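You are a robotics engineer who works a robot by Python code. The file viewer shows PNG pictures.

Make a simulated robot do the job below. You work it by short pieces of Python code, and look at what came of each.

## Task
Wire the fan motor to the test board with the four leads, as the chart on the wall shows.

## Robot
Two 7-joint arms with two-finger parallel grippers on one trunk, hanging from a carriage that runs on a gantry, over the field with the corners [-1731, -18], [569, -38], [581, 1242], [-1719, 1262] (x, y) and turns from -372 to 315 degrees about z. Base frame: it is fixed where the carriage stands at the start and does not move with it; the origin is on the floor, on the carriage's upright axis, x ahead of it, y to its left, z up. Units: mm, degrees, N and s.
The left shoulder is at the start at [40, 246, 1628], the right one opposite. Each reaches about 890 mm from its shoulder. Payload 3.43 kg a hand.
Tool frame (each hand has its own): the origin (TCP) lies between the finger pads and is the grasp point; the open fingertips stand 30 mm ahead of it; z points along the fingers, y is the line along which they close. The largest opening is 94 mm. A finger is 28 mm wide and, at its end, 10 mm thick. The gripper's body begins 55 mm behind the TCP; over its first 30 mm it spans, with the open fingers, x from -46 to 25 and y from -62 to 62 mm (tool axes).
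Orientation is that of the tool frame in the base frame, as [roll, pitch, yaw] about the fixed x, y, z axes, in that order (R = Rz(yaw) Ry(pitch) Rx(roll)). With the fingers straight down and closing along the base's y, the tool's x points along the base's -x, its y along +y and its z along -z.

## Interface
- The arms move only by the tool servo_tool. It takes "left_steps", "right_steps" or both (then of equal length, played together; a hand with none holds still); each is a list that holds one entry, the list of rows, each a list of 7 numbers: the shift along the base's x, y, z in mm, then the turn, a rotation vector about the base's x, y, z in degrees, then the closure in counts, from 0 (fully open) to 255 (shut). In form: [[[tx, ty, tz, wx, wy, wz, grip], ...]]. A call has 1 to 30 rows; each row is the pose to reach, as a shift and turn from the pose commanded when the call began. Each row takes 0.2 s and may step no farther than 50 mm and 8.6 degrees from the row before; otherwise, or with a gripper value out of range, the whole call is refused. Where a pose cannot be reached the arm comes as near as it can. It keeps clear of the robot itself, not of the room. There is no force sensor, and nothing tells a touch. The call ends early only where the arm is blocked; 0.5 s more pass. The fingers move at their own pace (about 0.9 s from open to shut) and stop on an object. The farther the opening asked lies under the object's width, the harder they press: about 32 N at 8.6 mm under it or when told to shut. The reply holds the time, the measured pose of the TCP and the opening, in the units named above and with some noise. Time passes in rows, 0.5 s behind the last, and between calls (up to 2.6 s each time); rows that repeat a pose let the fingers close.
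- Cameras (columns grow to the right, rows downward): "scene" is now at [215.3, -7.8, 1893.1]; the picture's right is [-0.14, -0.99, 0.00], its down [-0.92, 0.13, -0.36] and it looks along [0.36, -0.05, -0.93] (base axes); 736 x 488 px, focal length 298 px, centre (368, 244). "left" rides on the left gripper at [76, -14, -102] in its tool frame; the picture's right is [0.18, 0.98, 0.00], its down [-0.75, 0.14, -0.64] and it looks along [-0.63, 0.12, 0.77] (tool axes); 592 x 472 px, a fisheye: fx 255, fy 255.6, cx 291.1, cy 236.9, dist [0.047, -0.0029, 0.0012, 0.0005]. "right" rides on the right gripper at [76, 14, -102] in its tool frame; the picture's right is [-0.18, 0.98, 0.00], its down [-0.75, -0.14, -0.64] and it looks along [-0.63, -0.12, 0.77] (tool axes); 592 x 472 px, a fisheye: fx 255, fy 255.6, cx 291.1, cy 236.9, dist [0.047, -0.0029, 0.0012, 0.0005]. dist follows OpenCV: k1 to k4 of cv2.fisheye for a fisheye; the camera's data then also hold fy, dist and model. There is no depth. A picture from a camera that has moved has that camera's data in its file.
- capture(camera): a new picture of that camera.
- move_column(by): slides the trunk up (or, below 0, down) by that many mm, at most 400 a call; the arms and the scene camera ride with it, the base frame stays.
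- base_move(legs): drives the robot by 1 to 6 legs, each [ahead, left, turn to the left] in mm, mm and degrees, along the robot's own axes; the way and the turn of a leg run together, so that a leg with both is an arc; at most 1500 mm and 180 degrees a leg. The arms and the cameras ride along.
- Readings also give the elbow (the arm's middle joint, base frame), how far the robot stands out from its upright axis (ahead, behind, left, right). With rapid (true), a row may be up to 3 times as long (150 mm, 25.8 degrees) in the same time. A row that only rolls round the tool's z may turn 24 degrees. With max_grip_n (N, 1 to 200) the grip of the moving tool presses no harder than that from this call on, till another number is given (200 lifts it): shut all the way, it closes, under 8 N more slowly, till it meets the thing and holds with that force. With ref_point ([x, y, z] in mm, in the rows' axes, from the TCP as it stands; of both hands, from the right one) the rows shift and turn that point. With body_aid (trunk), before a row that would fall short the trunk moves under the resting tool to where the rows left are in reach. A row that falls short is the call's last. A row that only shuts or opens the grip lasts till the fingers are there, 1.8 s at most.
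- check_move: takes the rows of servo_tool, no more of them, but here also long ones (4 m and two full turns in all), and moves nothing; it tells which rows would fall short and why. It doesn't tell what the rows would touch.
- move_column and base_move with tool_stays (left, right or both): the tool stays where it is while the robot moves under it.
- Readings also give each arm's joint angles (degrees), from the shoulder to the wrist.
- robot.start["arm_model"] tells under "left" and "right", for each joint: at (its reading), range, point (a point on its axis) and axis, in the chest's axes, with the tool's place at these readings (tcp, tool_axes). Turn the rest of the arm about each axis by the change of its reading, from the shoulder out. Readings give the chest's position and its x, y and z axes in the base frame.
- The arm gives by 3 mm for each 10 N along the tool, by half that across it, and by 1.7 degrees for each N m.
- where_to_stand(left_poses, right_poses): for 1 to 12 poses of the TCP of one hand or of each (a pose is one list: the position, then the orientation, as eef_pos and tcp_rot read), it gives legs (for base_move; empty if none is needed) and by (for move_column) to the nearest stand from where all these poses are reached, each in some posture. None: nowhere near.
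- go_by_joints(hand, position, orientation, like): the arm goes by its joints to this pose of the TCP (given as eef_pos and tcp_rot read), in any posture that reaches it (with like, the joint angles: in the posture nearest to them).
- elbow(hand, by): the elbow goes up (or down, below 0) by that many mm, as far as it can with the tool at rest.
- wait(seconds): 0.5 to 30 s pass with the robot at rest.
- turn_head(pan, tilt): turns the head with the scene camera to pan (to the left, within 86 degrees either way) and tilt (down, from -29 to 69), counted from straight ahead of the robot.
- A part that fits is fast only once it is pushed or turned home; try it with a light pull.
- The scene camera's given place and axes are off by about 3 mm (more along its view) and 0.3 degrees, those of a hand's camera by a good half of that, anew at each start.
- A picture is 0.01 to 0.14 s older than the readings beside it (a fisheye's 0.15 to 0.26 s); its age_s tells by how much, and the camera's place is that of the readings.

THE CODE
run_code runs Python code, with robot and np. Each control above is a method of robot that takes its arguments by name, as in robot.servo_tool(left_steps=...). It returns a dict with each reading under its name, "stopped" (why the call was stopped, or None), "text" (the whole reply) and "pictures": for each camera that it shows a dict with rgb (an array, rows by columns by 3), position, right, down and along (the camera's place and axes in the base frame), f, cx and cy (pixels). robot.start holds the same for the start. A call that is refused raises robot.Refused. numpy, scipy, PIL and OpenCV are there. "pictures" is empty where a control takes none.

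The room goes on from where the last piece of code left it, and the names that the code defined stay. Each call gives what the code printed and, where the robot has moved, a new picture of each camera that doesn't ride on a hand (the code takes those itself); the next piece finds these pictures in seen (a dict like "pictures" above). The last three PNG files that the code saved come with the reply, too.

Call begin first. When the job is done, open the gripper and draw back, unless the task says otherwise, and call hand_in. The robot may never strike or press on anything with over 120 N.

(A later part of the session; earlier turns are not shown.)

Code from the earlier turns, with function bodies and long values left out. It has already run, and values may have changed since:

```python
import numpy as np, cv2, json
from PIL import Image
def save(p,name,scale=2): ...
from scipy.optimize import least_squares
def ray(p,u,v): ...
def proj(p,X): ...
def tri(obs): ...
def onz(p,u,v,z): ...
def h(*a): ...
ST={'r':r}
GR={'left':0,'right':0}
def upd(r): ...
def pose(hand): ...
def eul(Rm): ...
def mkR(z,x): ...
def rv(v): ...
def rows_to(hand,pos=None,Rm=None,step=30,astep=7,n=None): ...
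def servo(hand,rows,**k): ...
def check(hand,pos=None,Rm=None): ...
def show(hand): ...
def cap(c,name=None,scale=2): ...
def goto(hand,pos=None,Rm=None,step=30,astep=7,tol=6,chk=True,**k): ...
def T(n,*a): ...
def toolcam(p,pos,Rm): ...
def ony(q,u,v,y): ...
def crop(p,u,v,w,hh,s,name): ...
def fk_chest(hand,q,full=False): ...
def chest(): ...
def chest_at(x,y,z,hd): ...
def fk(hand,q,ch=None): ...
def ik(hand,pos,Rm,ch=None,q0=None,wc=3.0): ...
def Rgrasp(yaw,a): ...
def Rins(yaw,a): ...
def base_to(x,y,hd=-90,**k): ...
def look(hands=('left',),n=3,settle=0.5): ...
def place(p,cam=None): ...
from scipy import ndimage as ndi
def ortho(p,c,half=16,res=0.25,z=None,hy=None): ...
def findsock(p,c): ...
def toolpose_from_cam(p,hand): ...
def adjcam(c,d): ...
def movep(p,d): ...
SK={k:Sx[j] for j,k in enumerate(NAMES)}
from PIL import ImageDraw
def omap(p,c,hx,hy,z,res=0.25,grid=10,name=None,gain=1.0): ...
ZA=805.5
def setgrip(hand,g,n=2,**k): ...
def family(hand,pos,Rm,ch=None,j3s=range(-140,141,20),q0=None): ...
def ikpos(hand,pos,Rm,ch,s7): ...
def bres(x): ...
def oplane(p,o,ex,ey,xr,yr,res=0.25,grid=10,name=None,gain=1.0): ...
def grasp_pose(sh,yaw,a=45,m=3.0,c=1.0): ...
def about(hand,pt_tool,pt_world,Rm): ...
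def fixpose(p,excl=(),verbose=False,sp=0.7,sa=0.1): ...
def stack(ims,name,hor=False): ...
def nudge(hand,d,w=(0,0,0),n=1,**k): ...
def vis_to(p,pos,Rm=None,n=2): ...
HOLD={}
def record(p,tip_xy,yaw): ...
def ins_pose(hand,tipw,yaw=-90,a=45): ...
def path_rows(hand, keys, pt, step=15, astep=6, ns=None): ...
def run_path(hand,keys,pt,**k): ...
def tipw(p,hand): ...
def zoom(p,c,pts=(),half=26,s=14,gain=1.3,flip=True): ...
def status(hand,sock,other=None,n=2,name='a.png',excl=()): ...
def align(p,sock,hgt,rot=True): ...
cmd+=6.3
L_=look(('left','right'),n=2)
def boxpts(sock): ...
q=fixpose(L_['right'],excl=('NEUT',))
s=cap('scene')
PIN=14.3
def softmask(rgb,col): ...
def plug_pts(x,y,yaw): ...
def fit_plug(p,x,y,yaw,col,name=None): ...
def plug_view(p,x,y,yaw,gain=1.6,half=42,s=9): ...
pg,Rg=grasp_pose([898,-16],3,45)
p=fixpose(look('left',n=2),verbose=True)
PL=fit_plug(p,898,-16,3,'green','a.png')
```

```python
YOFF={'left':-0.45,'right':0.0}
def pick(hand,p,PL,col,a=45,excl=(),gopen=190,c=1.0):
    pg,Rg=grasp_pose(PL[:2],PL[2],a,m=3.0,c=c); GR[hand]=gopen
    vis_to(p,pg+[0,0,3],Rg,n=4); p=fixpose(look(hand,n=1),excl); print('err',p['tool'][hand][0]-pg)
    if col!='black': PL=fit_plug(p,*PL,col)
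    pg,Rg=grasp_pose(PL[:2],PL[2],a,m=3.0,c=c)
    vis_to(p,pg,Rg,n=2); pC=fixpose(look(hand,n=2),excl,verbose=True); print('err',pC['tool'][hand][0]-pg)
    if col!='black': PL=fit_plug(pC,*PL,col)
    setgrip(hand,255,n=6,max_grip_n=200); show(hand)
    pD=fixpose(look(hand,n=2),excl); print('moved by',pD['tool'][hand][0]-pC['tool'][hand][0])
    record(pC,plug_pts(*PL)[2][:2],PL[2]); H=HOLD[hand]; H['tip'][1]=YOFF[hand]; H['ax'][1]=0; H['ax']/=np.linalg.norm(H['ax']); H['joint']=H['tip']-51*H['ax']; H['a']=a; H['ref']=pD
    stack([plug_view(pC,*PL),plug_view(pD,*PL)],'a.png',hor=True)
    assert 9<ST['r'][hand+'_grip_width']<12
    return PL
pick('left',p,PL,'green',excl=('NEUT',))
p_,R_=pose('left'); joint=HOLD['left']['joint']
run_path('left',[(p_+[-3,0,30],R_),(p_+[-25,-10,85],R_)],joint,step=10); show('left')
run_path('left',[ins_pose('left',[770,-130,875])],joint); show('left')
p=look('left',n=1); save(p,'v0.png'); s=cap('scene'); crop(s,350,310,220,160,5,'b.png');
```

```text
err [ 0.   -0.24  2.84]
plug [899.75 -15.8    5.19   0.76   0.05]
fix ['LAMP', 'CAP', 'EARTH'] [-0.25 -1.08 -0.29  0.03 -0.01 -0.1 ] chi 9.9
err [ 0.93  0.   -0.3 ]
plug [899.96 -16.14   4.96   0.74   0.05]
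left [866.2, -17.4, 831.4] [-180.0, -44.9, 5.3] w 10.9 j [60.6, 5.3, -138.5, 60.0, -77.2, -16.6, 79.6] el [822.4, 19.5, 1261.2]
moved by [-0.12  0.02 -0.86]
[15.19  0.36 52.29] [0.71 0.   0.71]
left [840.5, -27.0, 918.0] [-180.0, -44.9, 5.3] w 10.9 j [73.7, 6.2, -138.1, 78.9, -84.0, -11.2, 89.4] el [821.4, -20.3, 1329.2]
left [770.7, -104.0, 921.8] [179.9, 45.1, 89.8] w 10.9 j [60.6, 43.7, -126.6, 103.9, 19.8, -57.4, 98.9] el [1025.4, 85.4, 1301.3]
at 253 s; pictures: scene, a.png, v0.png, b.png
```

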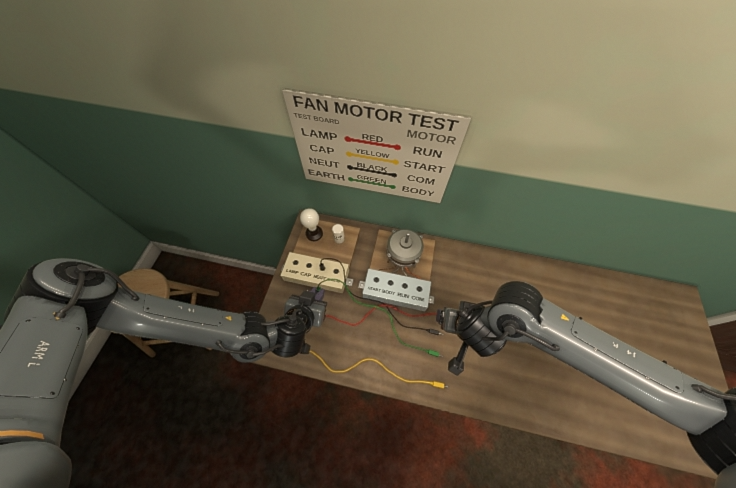

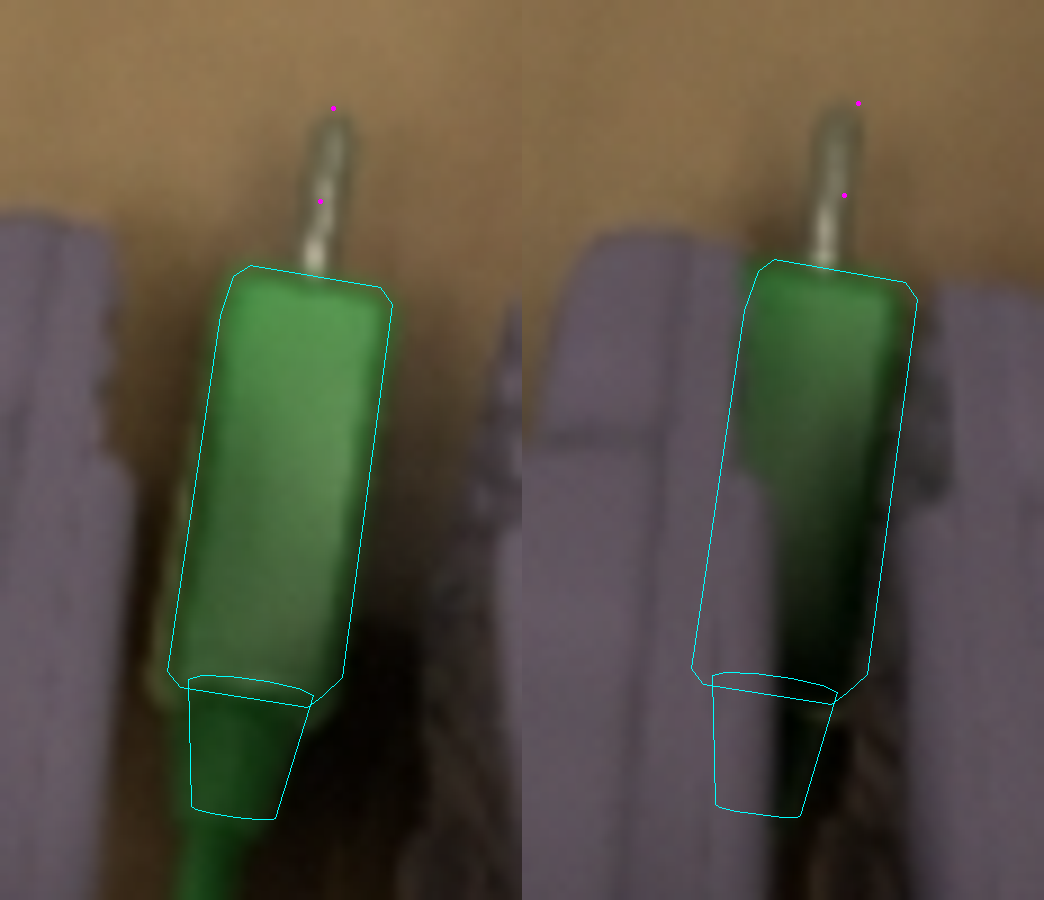

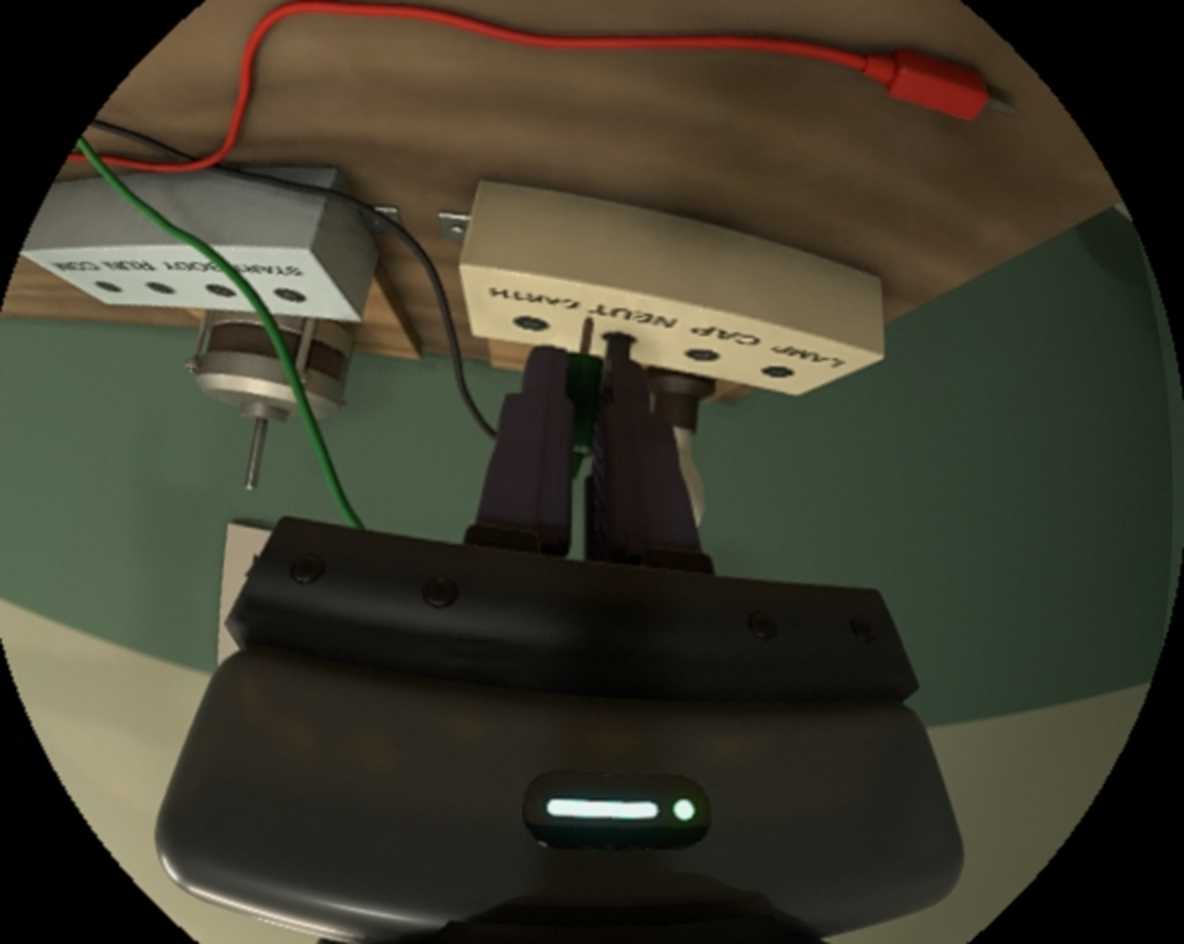

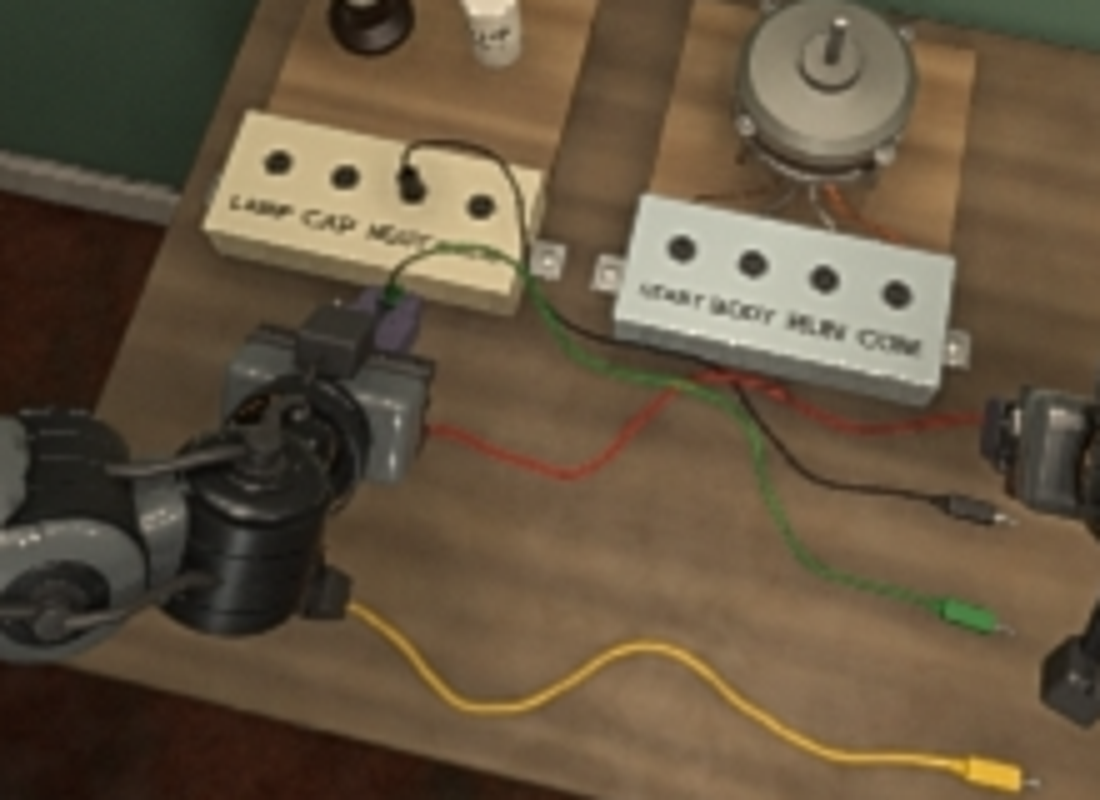

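```python
H=HOLD['left']; H['tip']=H['tip']+Rgrasp(5,45).T@np.array([-0.3,0,0.45]); H['tip'][1]=-0.45
FULL=['NEUT']
run_path('left',[ins_pose('left',SK['EARTH']+[0,25,18]),ins_pose('left',SK['EARTH']+[0,0,9])],joint,step=10); show('left')
p=status('left','EARTH',excl=FULL,n=1); align(p,'EARTH',3)
p=status('left','EARTH',excl=FULL); save(p,'v0.png'); s=cap('scene'); crop(s,350,310,220,160,5,'b.png');
```

```text
left [750.2, -195.2, 900.9] [179.9, 45.0, 89.9] w 10.9 j [57.4, 36.1, -113.5, 86.7, 2.9, -48.8, 106.5] el [987.6, 63.5, 1280.5]
fix ['LAMP', 'CAP', 'BODY', 'RUN'] [ 0.16  0.27 -0.68  0.01 -0.03 -0.22] chi 8.6
tip-socket [ 0.04 -0.83  7.95] axis tilt deg [0.1 0.1] w 10.9
fix ['LAMP', 'CAP', 'BODY', 'RUN'] [ 0.76 -0.09  1.5  -0.02 -0.03 -0.11] chi 10.7
tip-socket [-0.16  0.19  3.14] axis tilt deg [0.1  0.07] w 10.9
at 259 s; pictures: scene, a.png, v0.png, b.png
```

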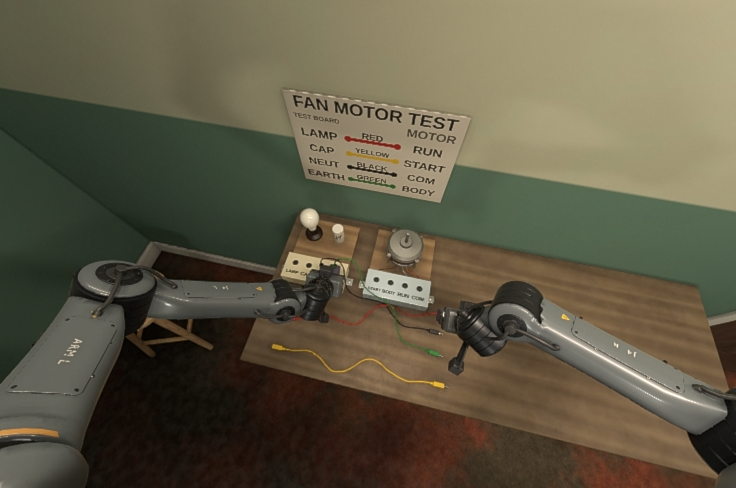

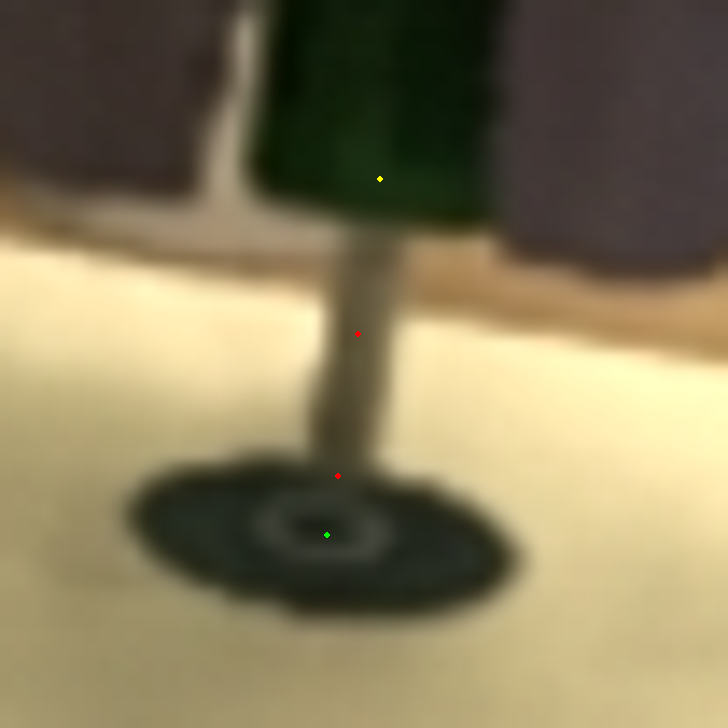

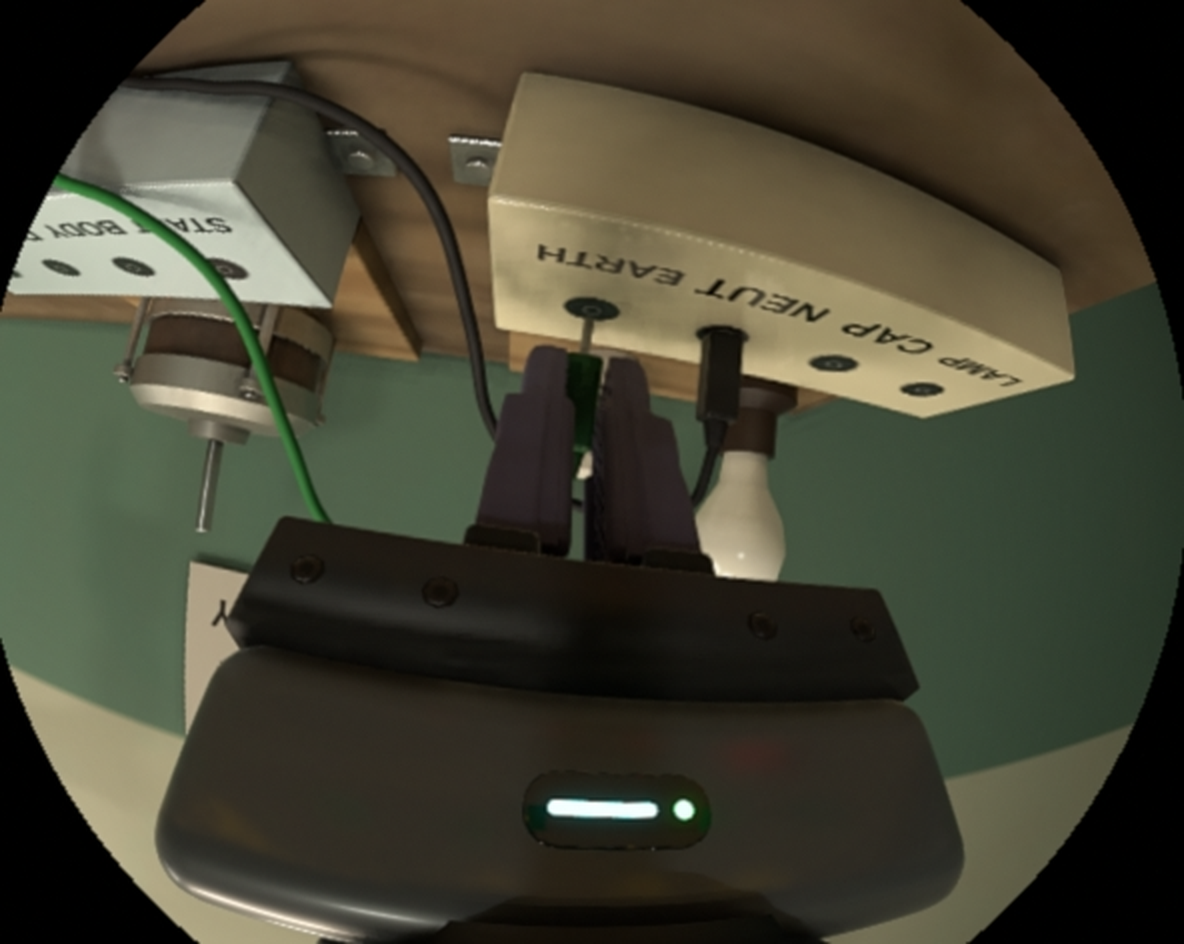

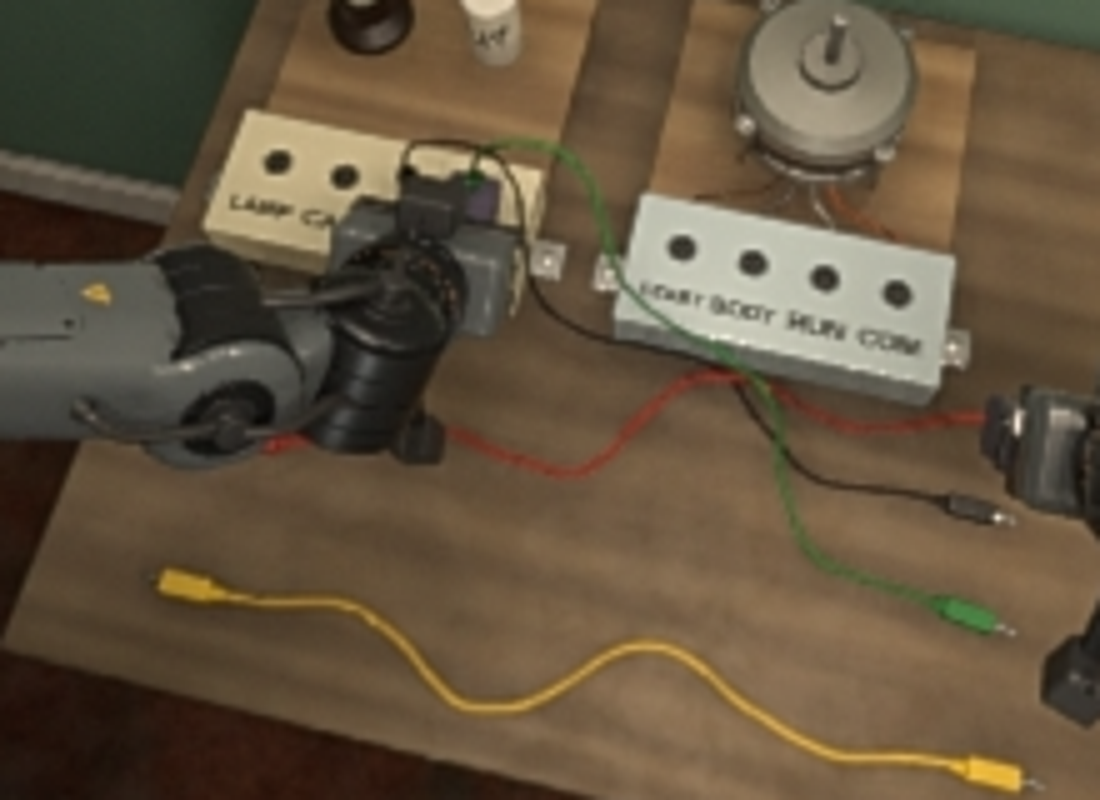

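```python
def depth(p,sock): return tipw(p,p['hand'])[0][2]-SK[sock][2]
def insert(p,sock,excl):
    hand=p['hand']; ims=[]
    align(p,sock,-4,rot=False); p=status(hand,sock,excl=excl,n=1); ims.append(Image.open('a.png').resize((480,480)))
    if depth(p,sock)>-2.7: print('LAGS'); return p
    cmd=-4
    for dz in (-3.5,-4,-4,-2.5,-1.5):
        nudge(hand,[0,0,dz],n=2); cmd+=dz
        p=status(hand,sock,excl=excl,n=1); print('   commanded',round(cmd,1))
        if cmd in (-11.5,-19.5): ims.append(Image.open('a.png').resize((480,480)))
        if depth(p,sock)-cmd>6.5: print('LAGS'); break
    stack(ims,'a.png',hor=True); p['cmd']=cmd
    return p
p=insert(p,'EARTH',FULL)
```

```text
fix ['LAMP', 'CAP', 'BODY'] [ 0.91  0.4  -0.41  0.01  0.   -0.05] chi 4.5
tip-socket [ 0.35 -0.65 -2.55] axis tilt deg [ 0.14 -0.2 ] w 10.9
LAGS
at 260 s; pictures: scene, a.png
```

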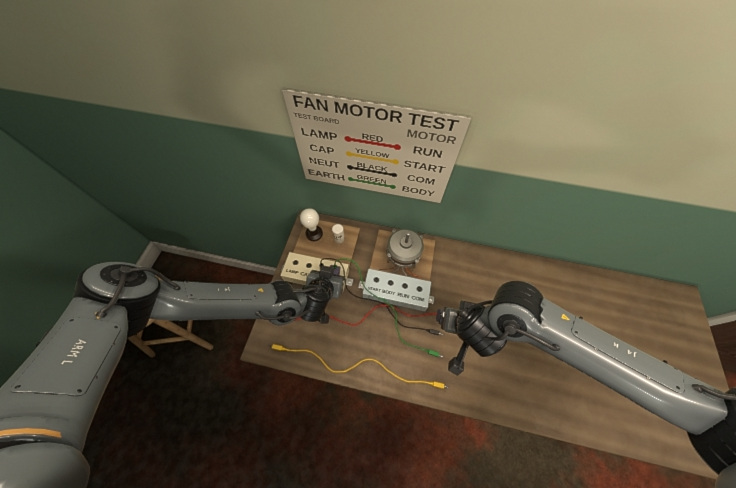

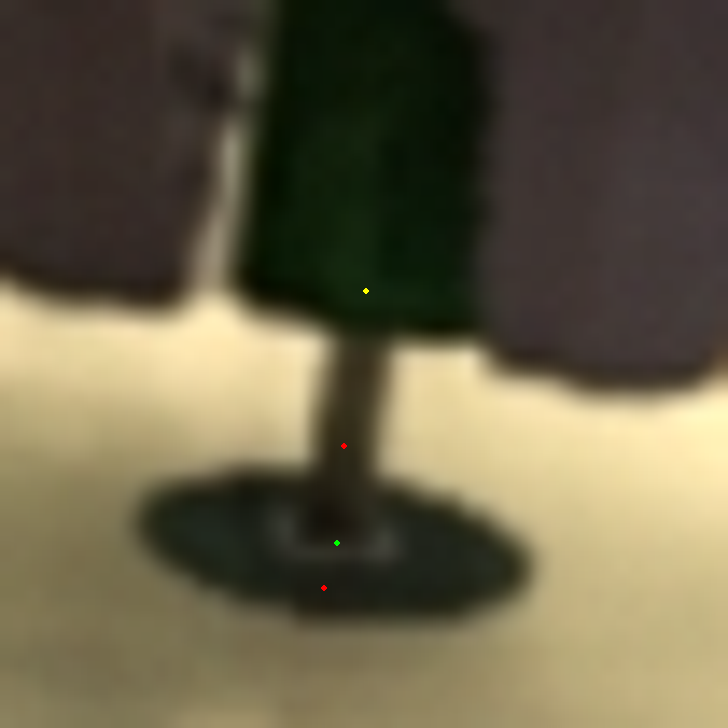

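```python
nudge('left',[-0.3,0.7,0],n=2); p=status('left','EARTH',excl=FULL,n=1)
nudge('left',[0,0,-2.5],n=2); p=status('left','EARTH',excl=FULL,n=1); print('commanded -6.5')
```

```text
fix ['LAMP', 'CAP', 'BODY'] [ 0.9   0.35 -0.38  0.01 -0.08 -0.04] chi 6.4
tip-socket [ 0.36 -0.58 -2.58] axis tilt deg [ 0.15 -0.3 ] w 10.9
fix ['CAP', 'BODY'] [-0.12  0.16  0.22  0.   -0.03 -0.03] chi 0.4
tip-socket [ 0.31 -0.58 -3.97] axis tilt deg [ 0.03 -0.31] w 10.9
commanded -6.5
at 264 s; pictures: scene, a.png
```

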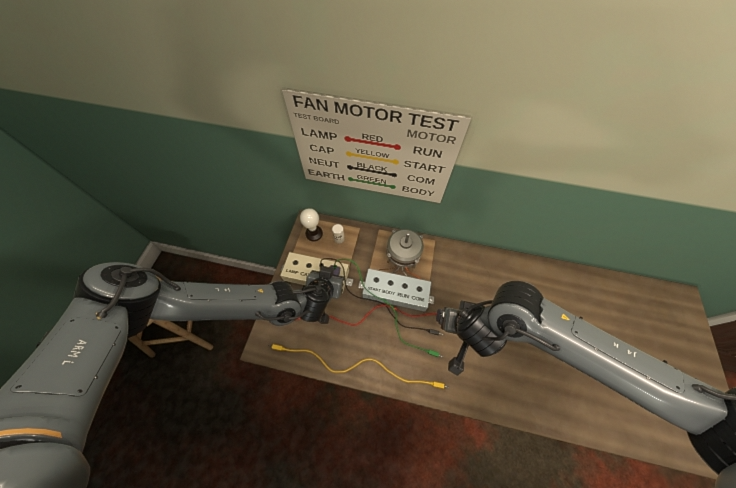

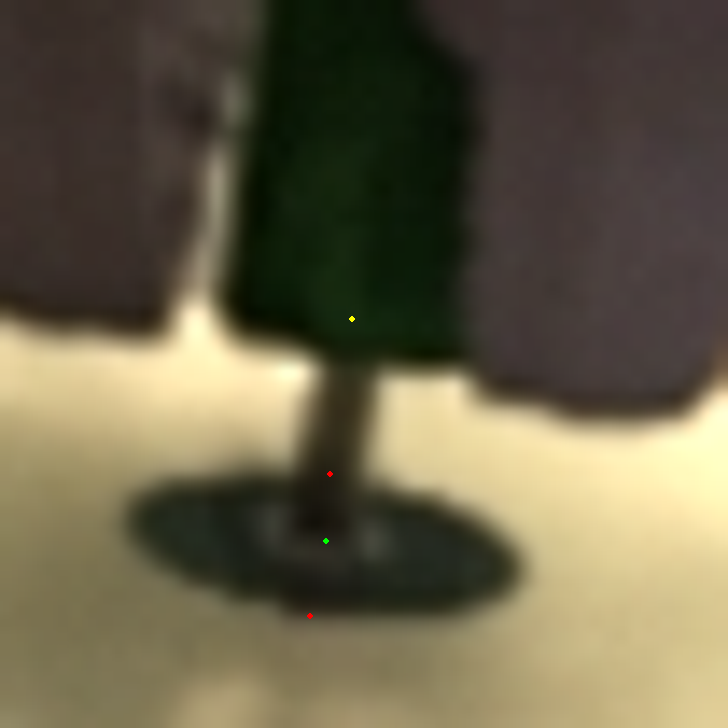

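```python
def push(hand,sock,excl,cmd,steps):
    for dz in steps:
        nudge(hand,[0,0,dz],n=2); cmd+=dz
        p=status(hand,sock,excl=excl,n=1); print('   commanded',round(cmd,1))
        if depth(p,sock)-cmd>6.5: print('LAGS'); break
    p['cmd']=cmd; return p
nudge('left',[0.5,-1.1,0],n=2)
p=push('left','EARTH',FULL,-6.5,(-3,-3,-3,-2.5,-1.5))
```

```text
fix ['CAP', 'BODY'] [ 0.15 -0.74  0.09 -0.01 -0.07  0.  ] chi 1.6
tip-socket [ 0.26 -0.62 -7.48] axis tilt deg [ 0.07 -0.12] w 10.9
   commanded -9.5
fix ['CAP', 'BODY'] [ 0.65  0.2  -0.09  0.   -0.05  0.01] chi 1.2
tip-socket [ 0.26 -0.65 -9.02] axis tilt deg [ 0.05 -0.21] w 10.9
   commanded -12.5
fix ['LAMP', 'CAP', 'BODY'] [ 0.49 -0.93 -0.68 -0.01  0.02 -0.11] chi 6.8
tip-socket [  0.37  -0.79 -11.61] axis tilt deg [ 0.05 -0.21] w 10.9
   commanded -15.5
fix ['LAMP', 'CAP', 'BODY'] [-0.11 -1.13 -0.77 -0.01 -0.01 -0.09] chi 5.3
tip-socket [  0.41  -0.69 -13.8 ] axis tilt deg [ 0.08 -0.22] w 10.9
   commanded -18.0
fix ['LAMP', 'CAP', 'BODY'] [-0.15 -1.04 -0.84 -0.    0.02 -0.06] chi 4.5
tip-socket [  0.32  -0.76 -13.88] axis tilt deg [-0.09 -0.41] w 10.9
   commanded -19.5
at 273 s; pictures: scene, a.png
```

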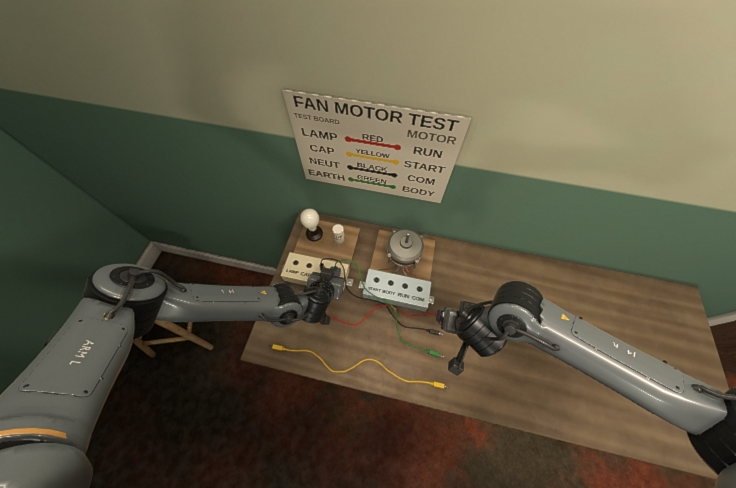

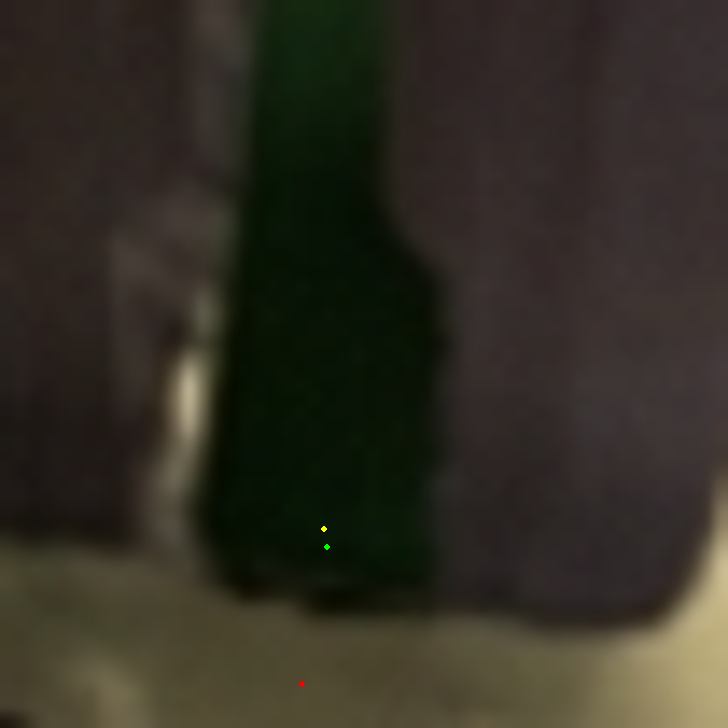

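```python
def boxpts(sock):
    c=SK[sock]; return [(c+[sx*5.5,sy*5.5,z],(255,0,255) if z==0 else (0,255,255)) for sx in (-1,1) for sy in (-1,1) for z in (0,28)]
def release(p,sock,excl,back=((0,25,15),(0,25,10))):
    hand=p['hand']; cmd=p['cmd']; d=depth(p,sock)
    nudge(hand,[0,0,d+1.0-cmd],n=3); q=status(hand,sock,excl=excl,n=1); print('   pulled 1 mm: depth',round(depth(q,sock),2),'was',round(d,2))
    nudge(hand,[0,0,-5.5],n=3); nudge(hand,[0,0,4.0],n=2)
    setgrip(hand,185,n=3); show(hand)
    for b in back: nudge(hand,b,n=4)
    return fixpose(look(hand,n=2),excl=tuple(excl)+(sock,),verbose=True)
def front(p,socks,name,gain=1.6):
    ims=[]
    for k in socks:
        I=oplane(p,SK[k]+[0,5.5,0],[-1,0,0],[0,0,-1],(-14,14),(-42,8),res=0.08,grid=0,gain=gain); d=ImageDraw.Draw(I)
        for z in (0,28): d.line([(0,(42-z)/.08),(70,(42-z)/.08)],fill=(255,0,255)); d.line([(280,(42-z)/.08),(350,(42-z)/.08)],fill=(255,0,255))
        d.text((5,5),k,fill=(255,255,255)); ims.append(I)
    stack(ims,name,hor=True)
p=release(p,'EARTH',FULL); FULL.append('EARTH')
front(p,['NEUT','EARTH'],'a.png',gain=2); save(p,'v0.png'); s=cap('scene'); crop(s,350,310,220,160,5,'b.png');
```

```text
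fix ['LAMP', 'CAP', 'BODY'] [ 0.03 -1.17 -0.86 -0.01 -0.05 -0.04] chi 7.1
tip-socket [  0.48  -0.7  -13.87] axis tilt deg [-0.09  0.18] w 10.9
   pulled 1 mm: depth -13.87 was -13.88
left [751.1, -195.6, 880.0] [-179.9, 45.0, 90.0] w 26.0 j [55.6, 33.9, -114.5, 82.3, 5.1, -46.9, 106.4] el [977.4, 64.1, 1267.4]
fix ['LAMP', 'CAP', 'BODY', 'RUN', 'COM'] [ 1.21 -0.32  0.1  -0.01 -0.01  0.  ] chi 3.9
at 281 s; pictures: scene, a.png, v0.png, b.png
```

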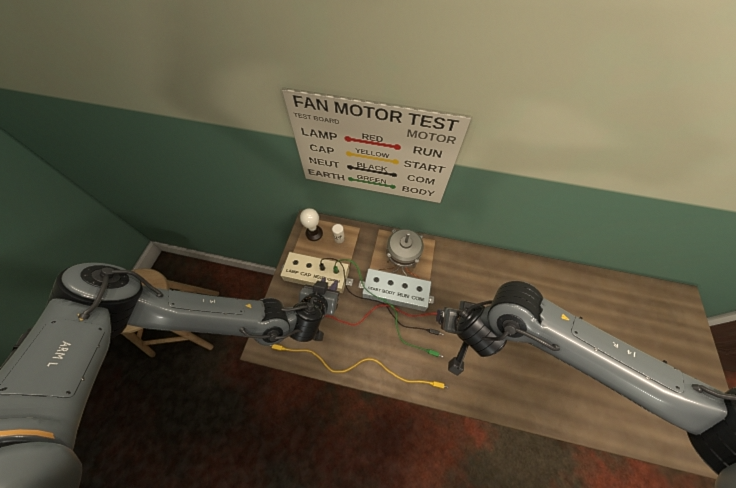

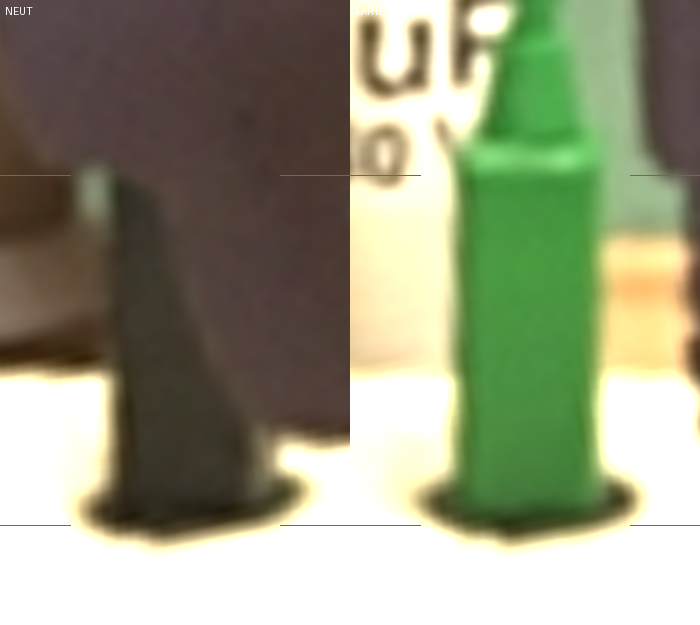

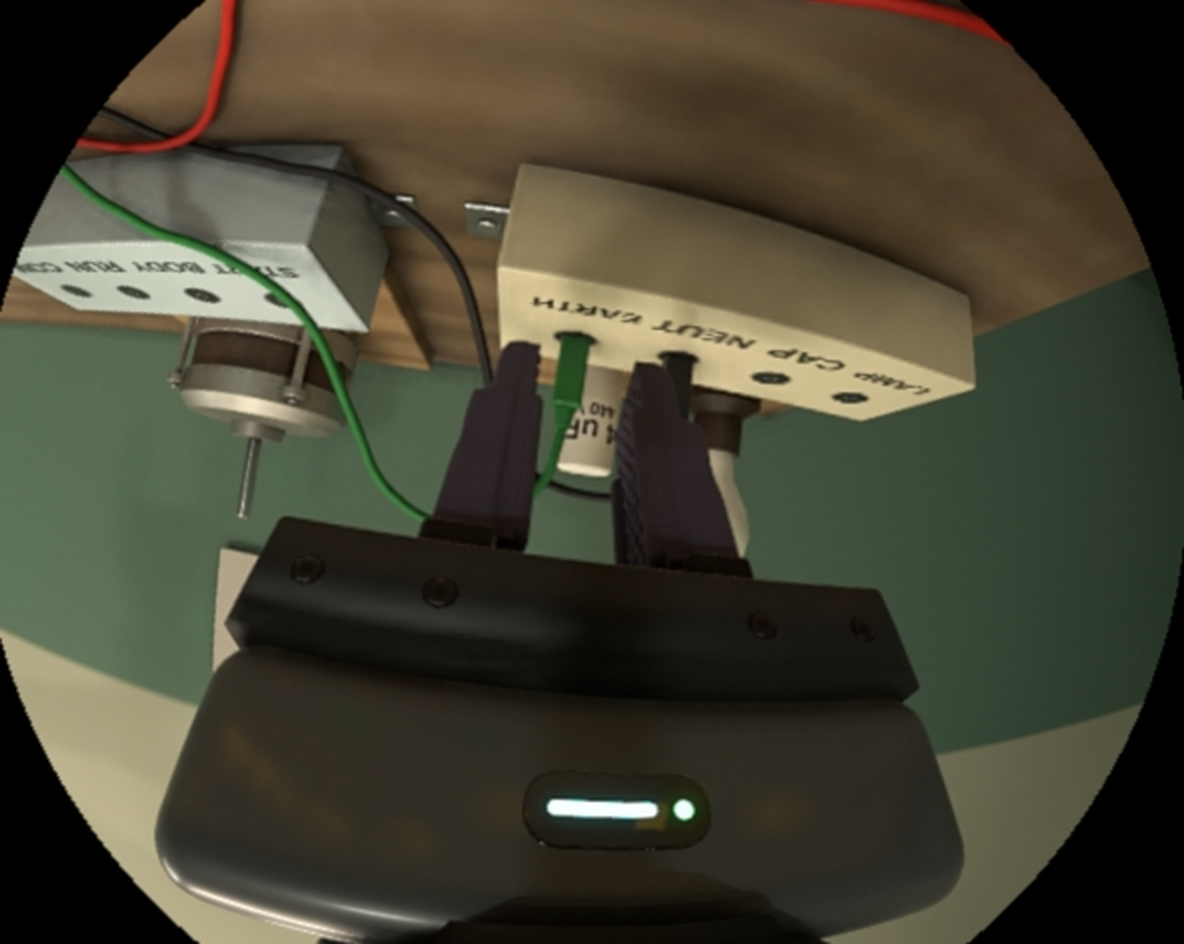

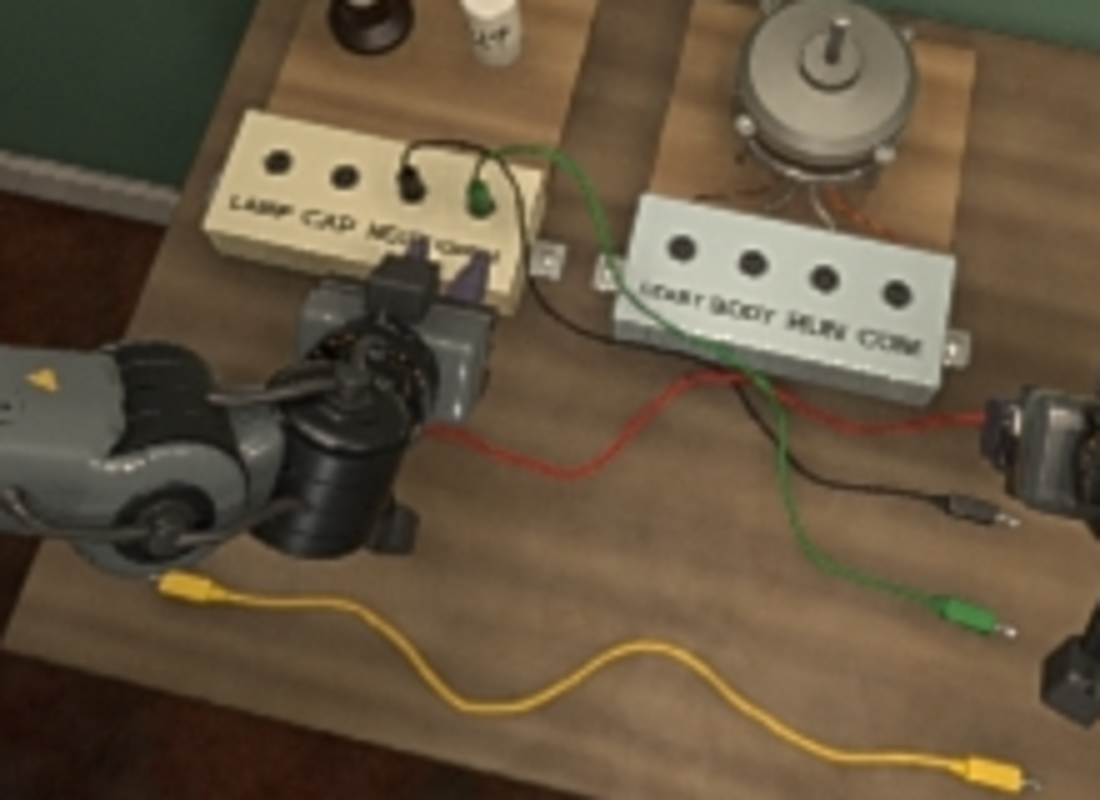

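```python
goto('left',[780,-90,980]); goto('left',[850,-60,1020],Rins(-130,55)); show('left')
GR['right']=170
pg,Rg=grasp_pose([376,33],180,45); print(pg)
print(check('right',pg+[0,0,70],Rg))
run_path('right',[(pg+[0,0,70],Rg)],np.zeros(3)); show('right')
goto('right',pg+[0,0,16],Rg,step=15); show('right')
p=fixpose(look('right',n=2),FULL,verbose=True); PL=fit_plug(p,376,33,180,'yellow','a.png'); save(p,'v0.png')
```

```text
left [848.2, -58.7, 1019.8] [179.8, 35.3, 50.3] w 26.0 j [76.9, 76.3, -121.5, 120.6, -14.1, -17.7, 73.6] el [1133.0, 204.0, 1410.8]
[410.11  33.   832.11]
every row is in reach
right [409.5, 34.2, 901.3] [-179.8, -45.4, 179.6] w 31.6 j [69.6, -14.8, -143.7, 76.0, -84.4, -1.6, 101.3] el [421.1, 6.3, 1308.9]
right [412.5, 33.9, 847.2] [-179.9, -44.9, 180.0] w 31.6 j [60.9, -17.3, -147.8, 61.6, -81.0, -2.9, 94.5] el [434.3, 35.0, 1268.5]
fix ['BODY', 'RUN', 'COM'] [-0.64  0.26 -0.27  0.02  0.   -0.04] chi 1.7
plug [378.07  33.74 180.31   0.84  -0.03]
at 291 s; pictures: scene, a.png, v0.png
```

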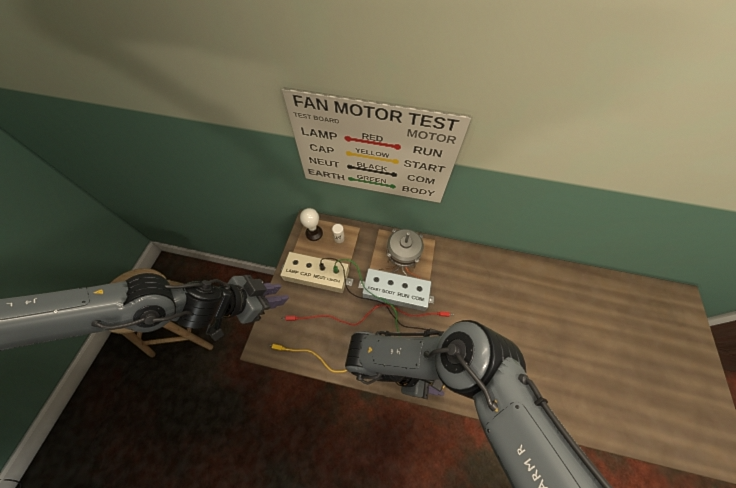

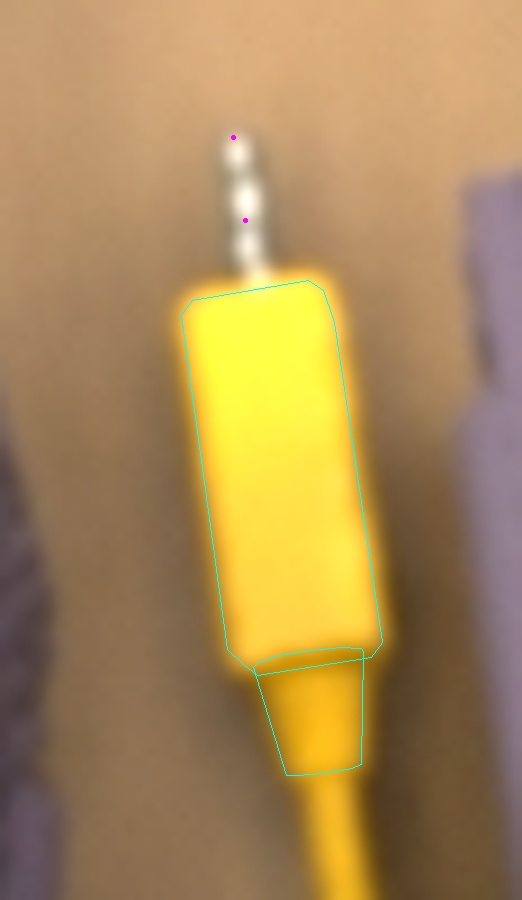

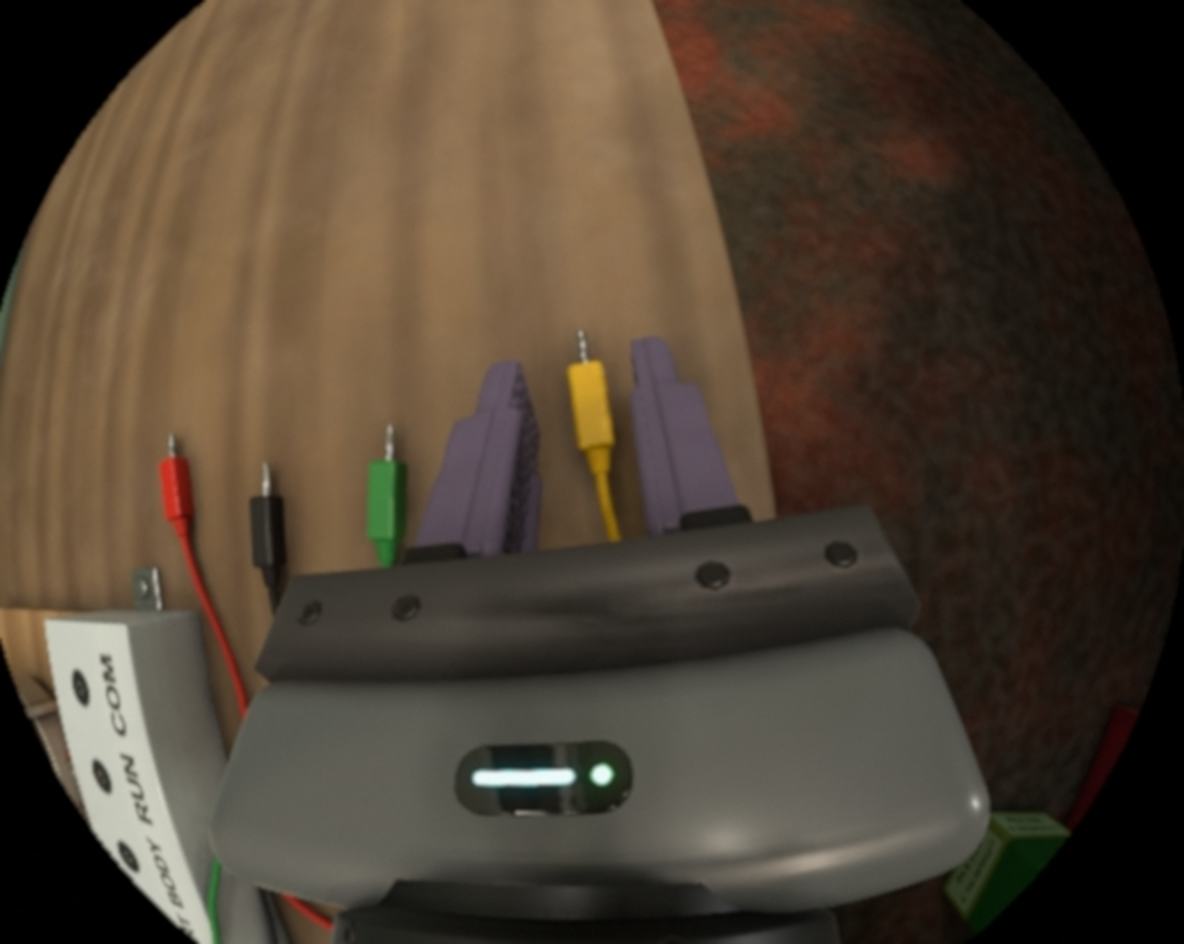

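```python
pg,Rg=grasp_pose(PL[:2],PL[2],45); t=check('right',pg,Rg); print(t)
if 'every row' in t:
    pick('right',p,PL,'yellow',excl=FULL)
```

```text
every row is in reach
err [-1.53 -0.02  3.57]
plug [377.62  33.75 179.45   0.88  -0.13]
fix ['COM'] [-0.13  0.3  -0.72  0.06  0.02 -0.  ] chi 1.7
err [ 1.14 -1.12 -0.43]
plug [378.63  33.13 178.8    0.91  -0.12]
right [413.0, 32.0, 832.5] [179.4, -44.8, -180.0] w 10.5 j [56.0, -16.2, -144.3, 53.7, -82.9, -7.4, 89.2] el [431.9, 50.3, 1247.8]
moved by [ 0.02 -0.    0.12]
[15.98  0.55 52.8 ] [0.71 0.01 0.7 ]
at 299 s; pictures: scene, a.png
```

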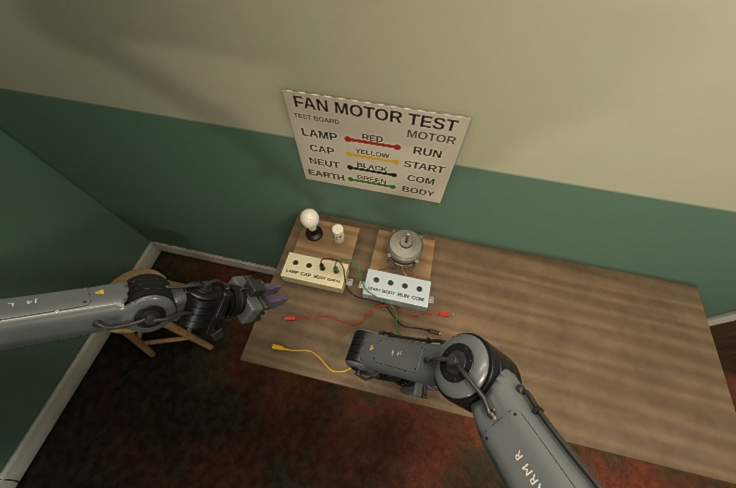

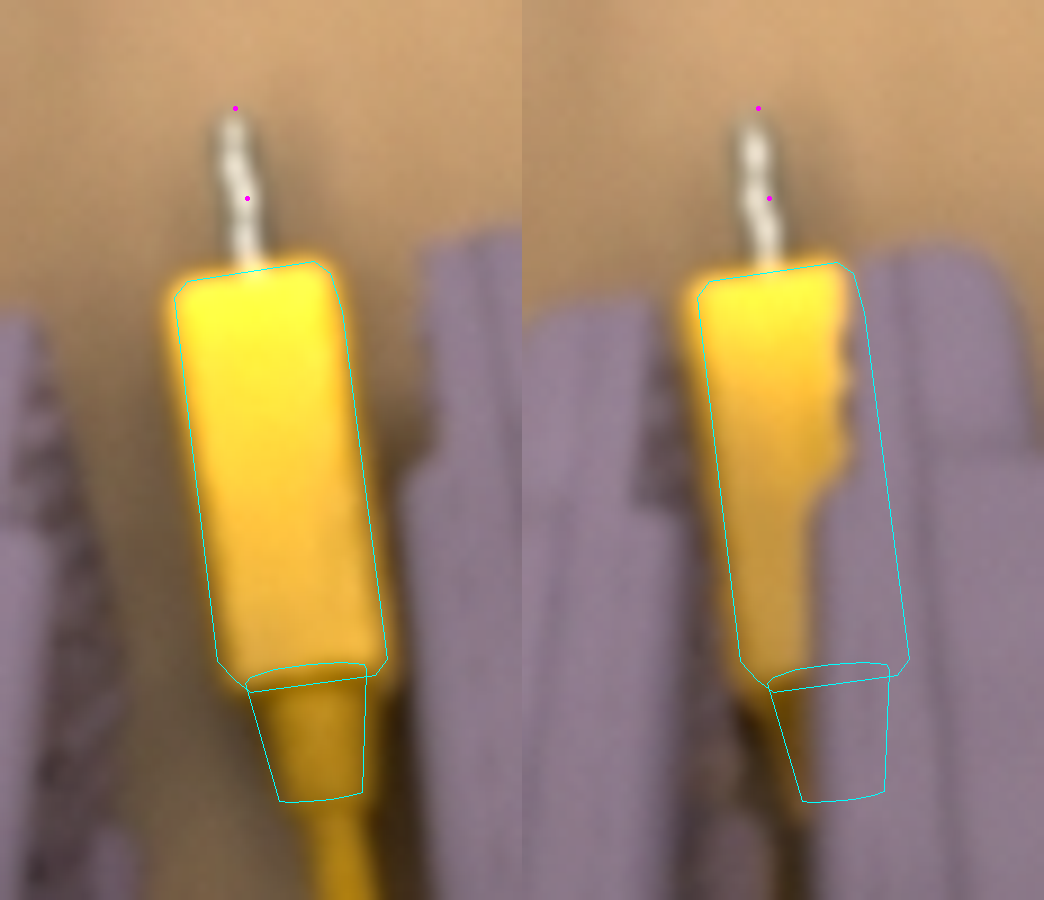

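```python
YOFF['right']=0.2; HOLD['right']['tip'][1]=0.2
p_,R_=pose('right'); joint=HOLD['right']['joint']
run_path('right',[(p_+[0,-5,30],R_),(p_+[0,-40,85],R_)],joint,step=10); show('right')
run_path('right',[ins_pose('right',[500,-90,880])],joint); show('right')
run_path('right',[ins_pose('right',[610,-165,885])],joint); show('right')
p=look('right',n=1); save(p,'v0.png'); s=cap('scene'); crop(s,350,310,220,160,5,'b.png');
```

```text
right [411.5, -5.5, 917.9] [179.4, -44.8, -180.0] w 10.5 j [72.8, -14.5, -143.1, 72.3, -84.1, 0.8, 94.7] el [423.0, -1.0, 1326.2]
right [498.8, -66.4, 928.9] [179.8, 45.0, 89.7] w 10.5 j [64.9, 19.4, -125.6, 102.6, -21.6, -74.7, 144.6] el [232.3, 12.5, 1291.4]
right [611.2, -138.4, 932.0] [179.9, 44.9, 89.7] w 10.5 j [57.8, 5.8, -109.3, 80.2, -28.5, -68.1, 136.4] el [313.7, 18.7, 1257.9]
at 310 s; pictures: scene, v0.png, b.png
```

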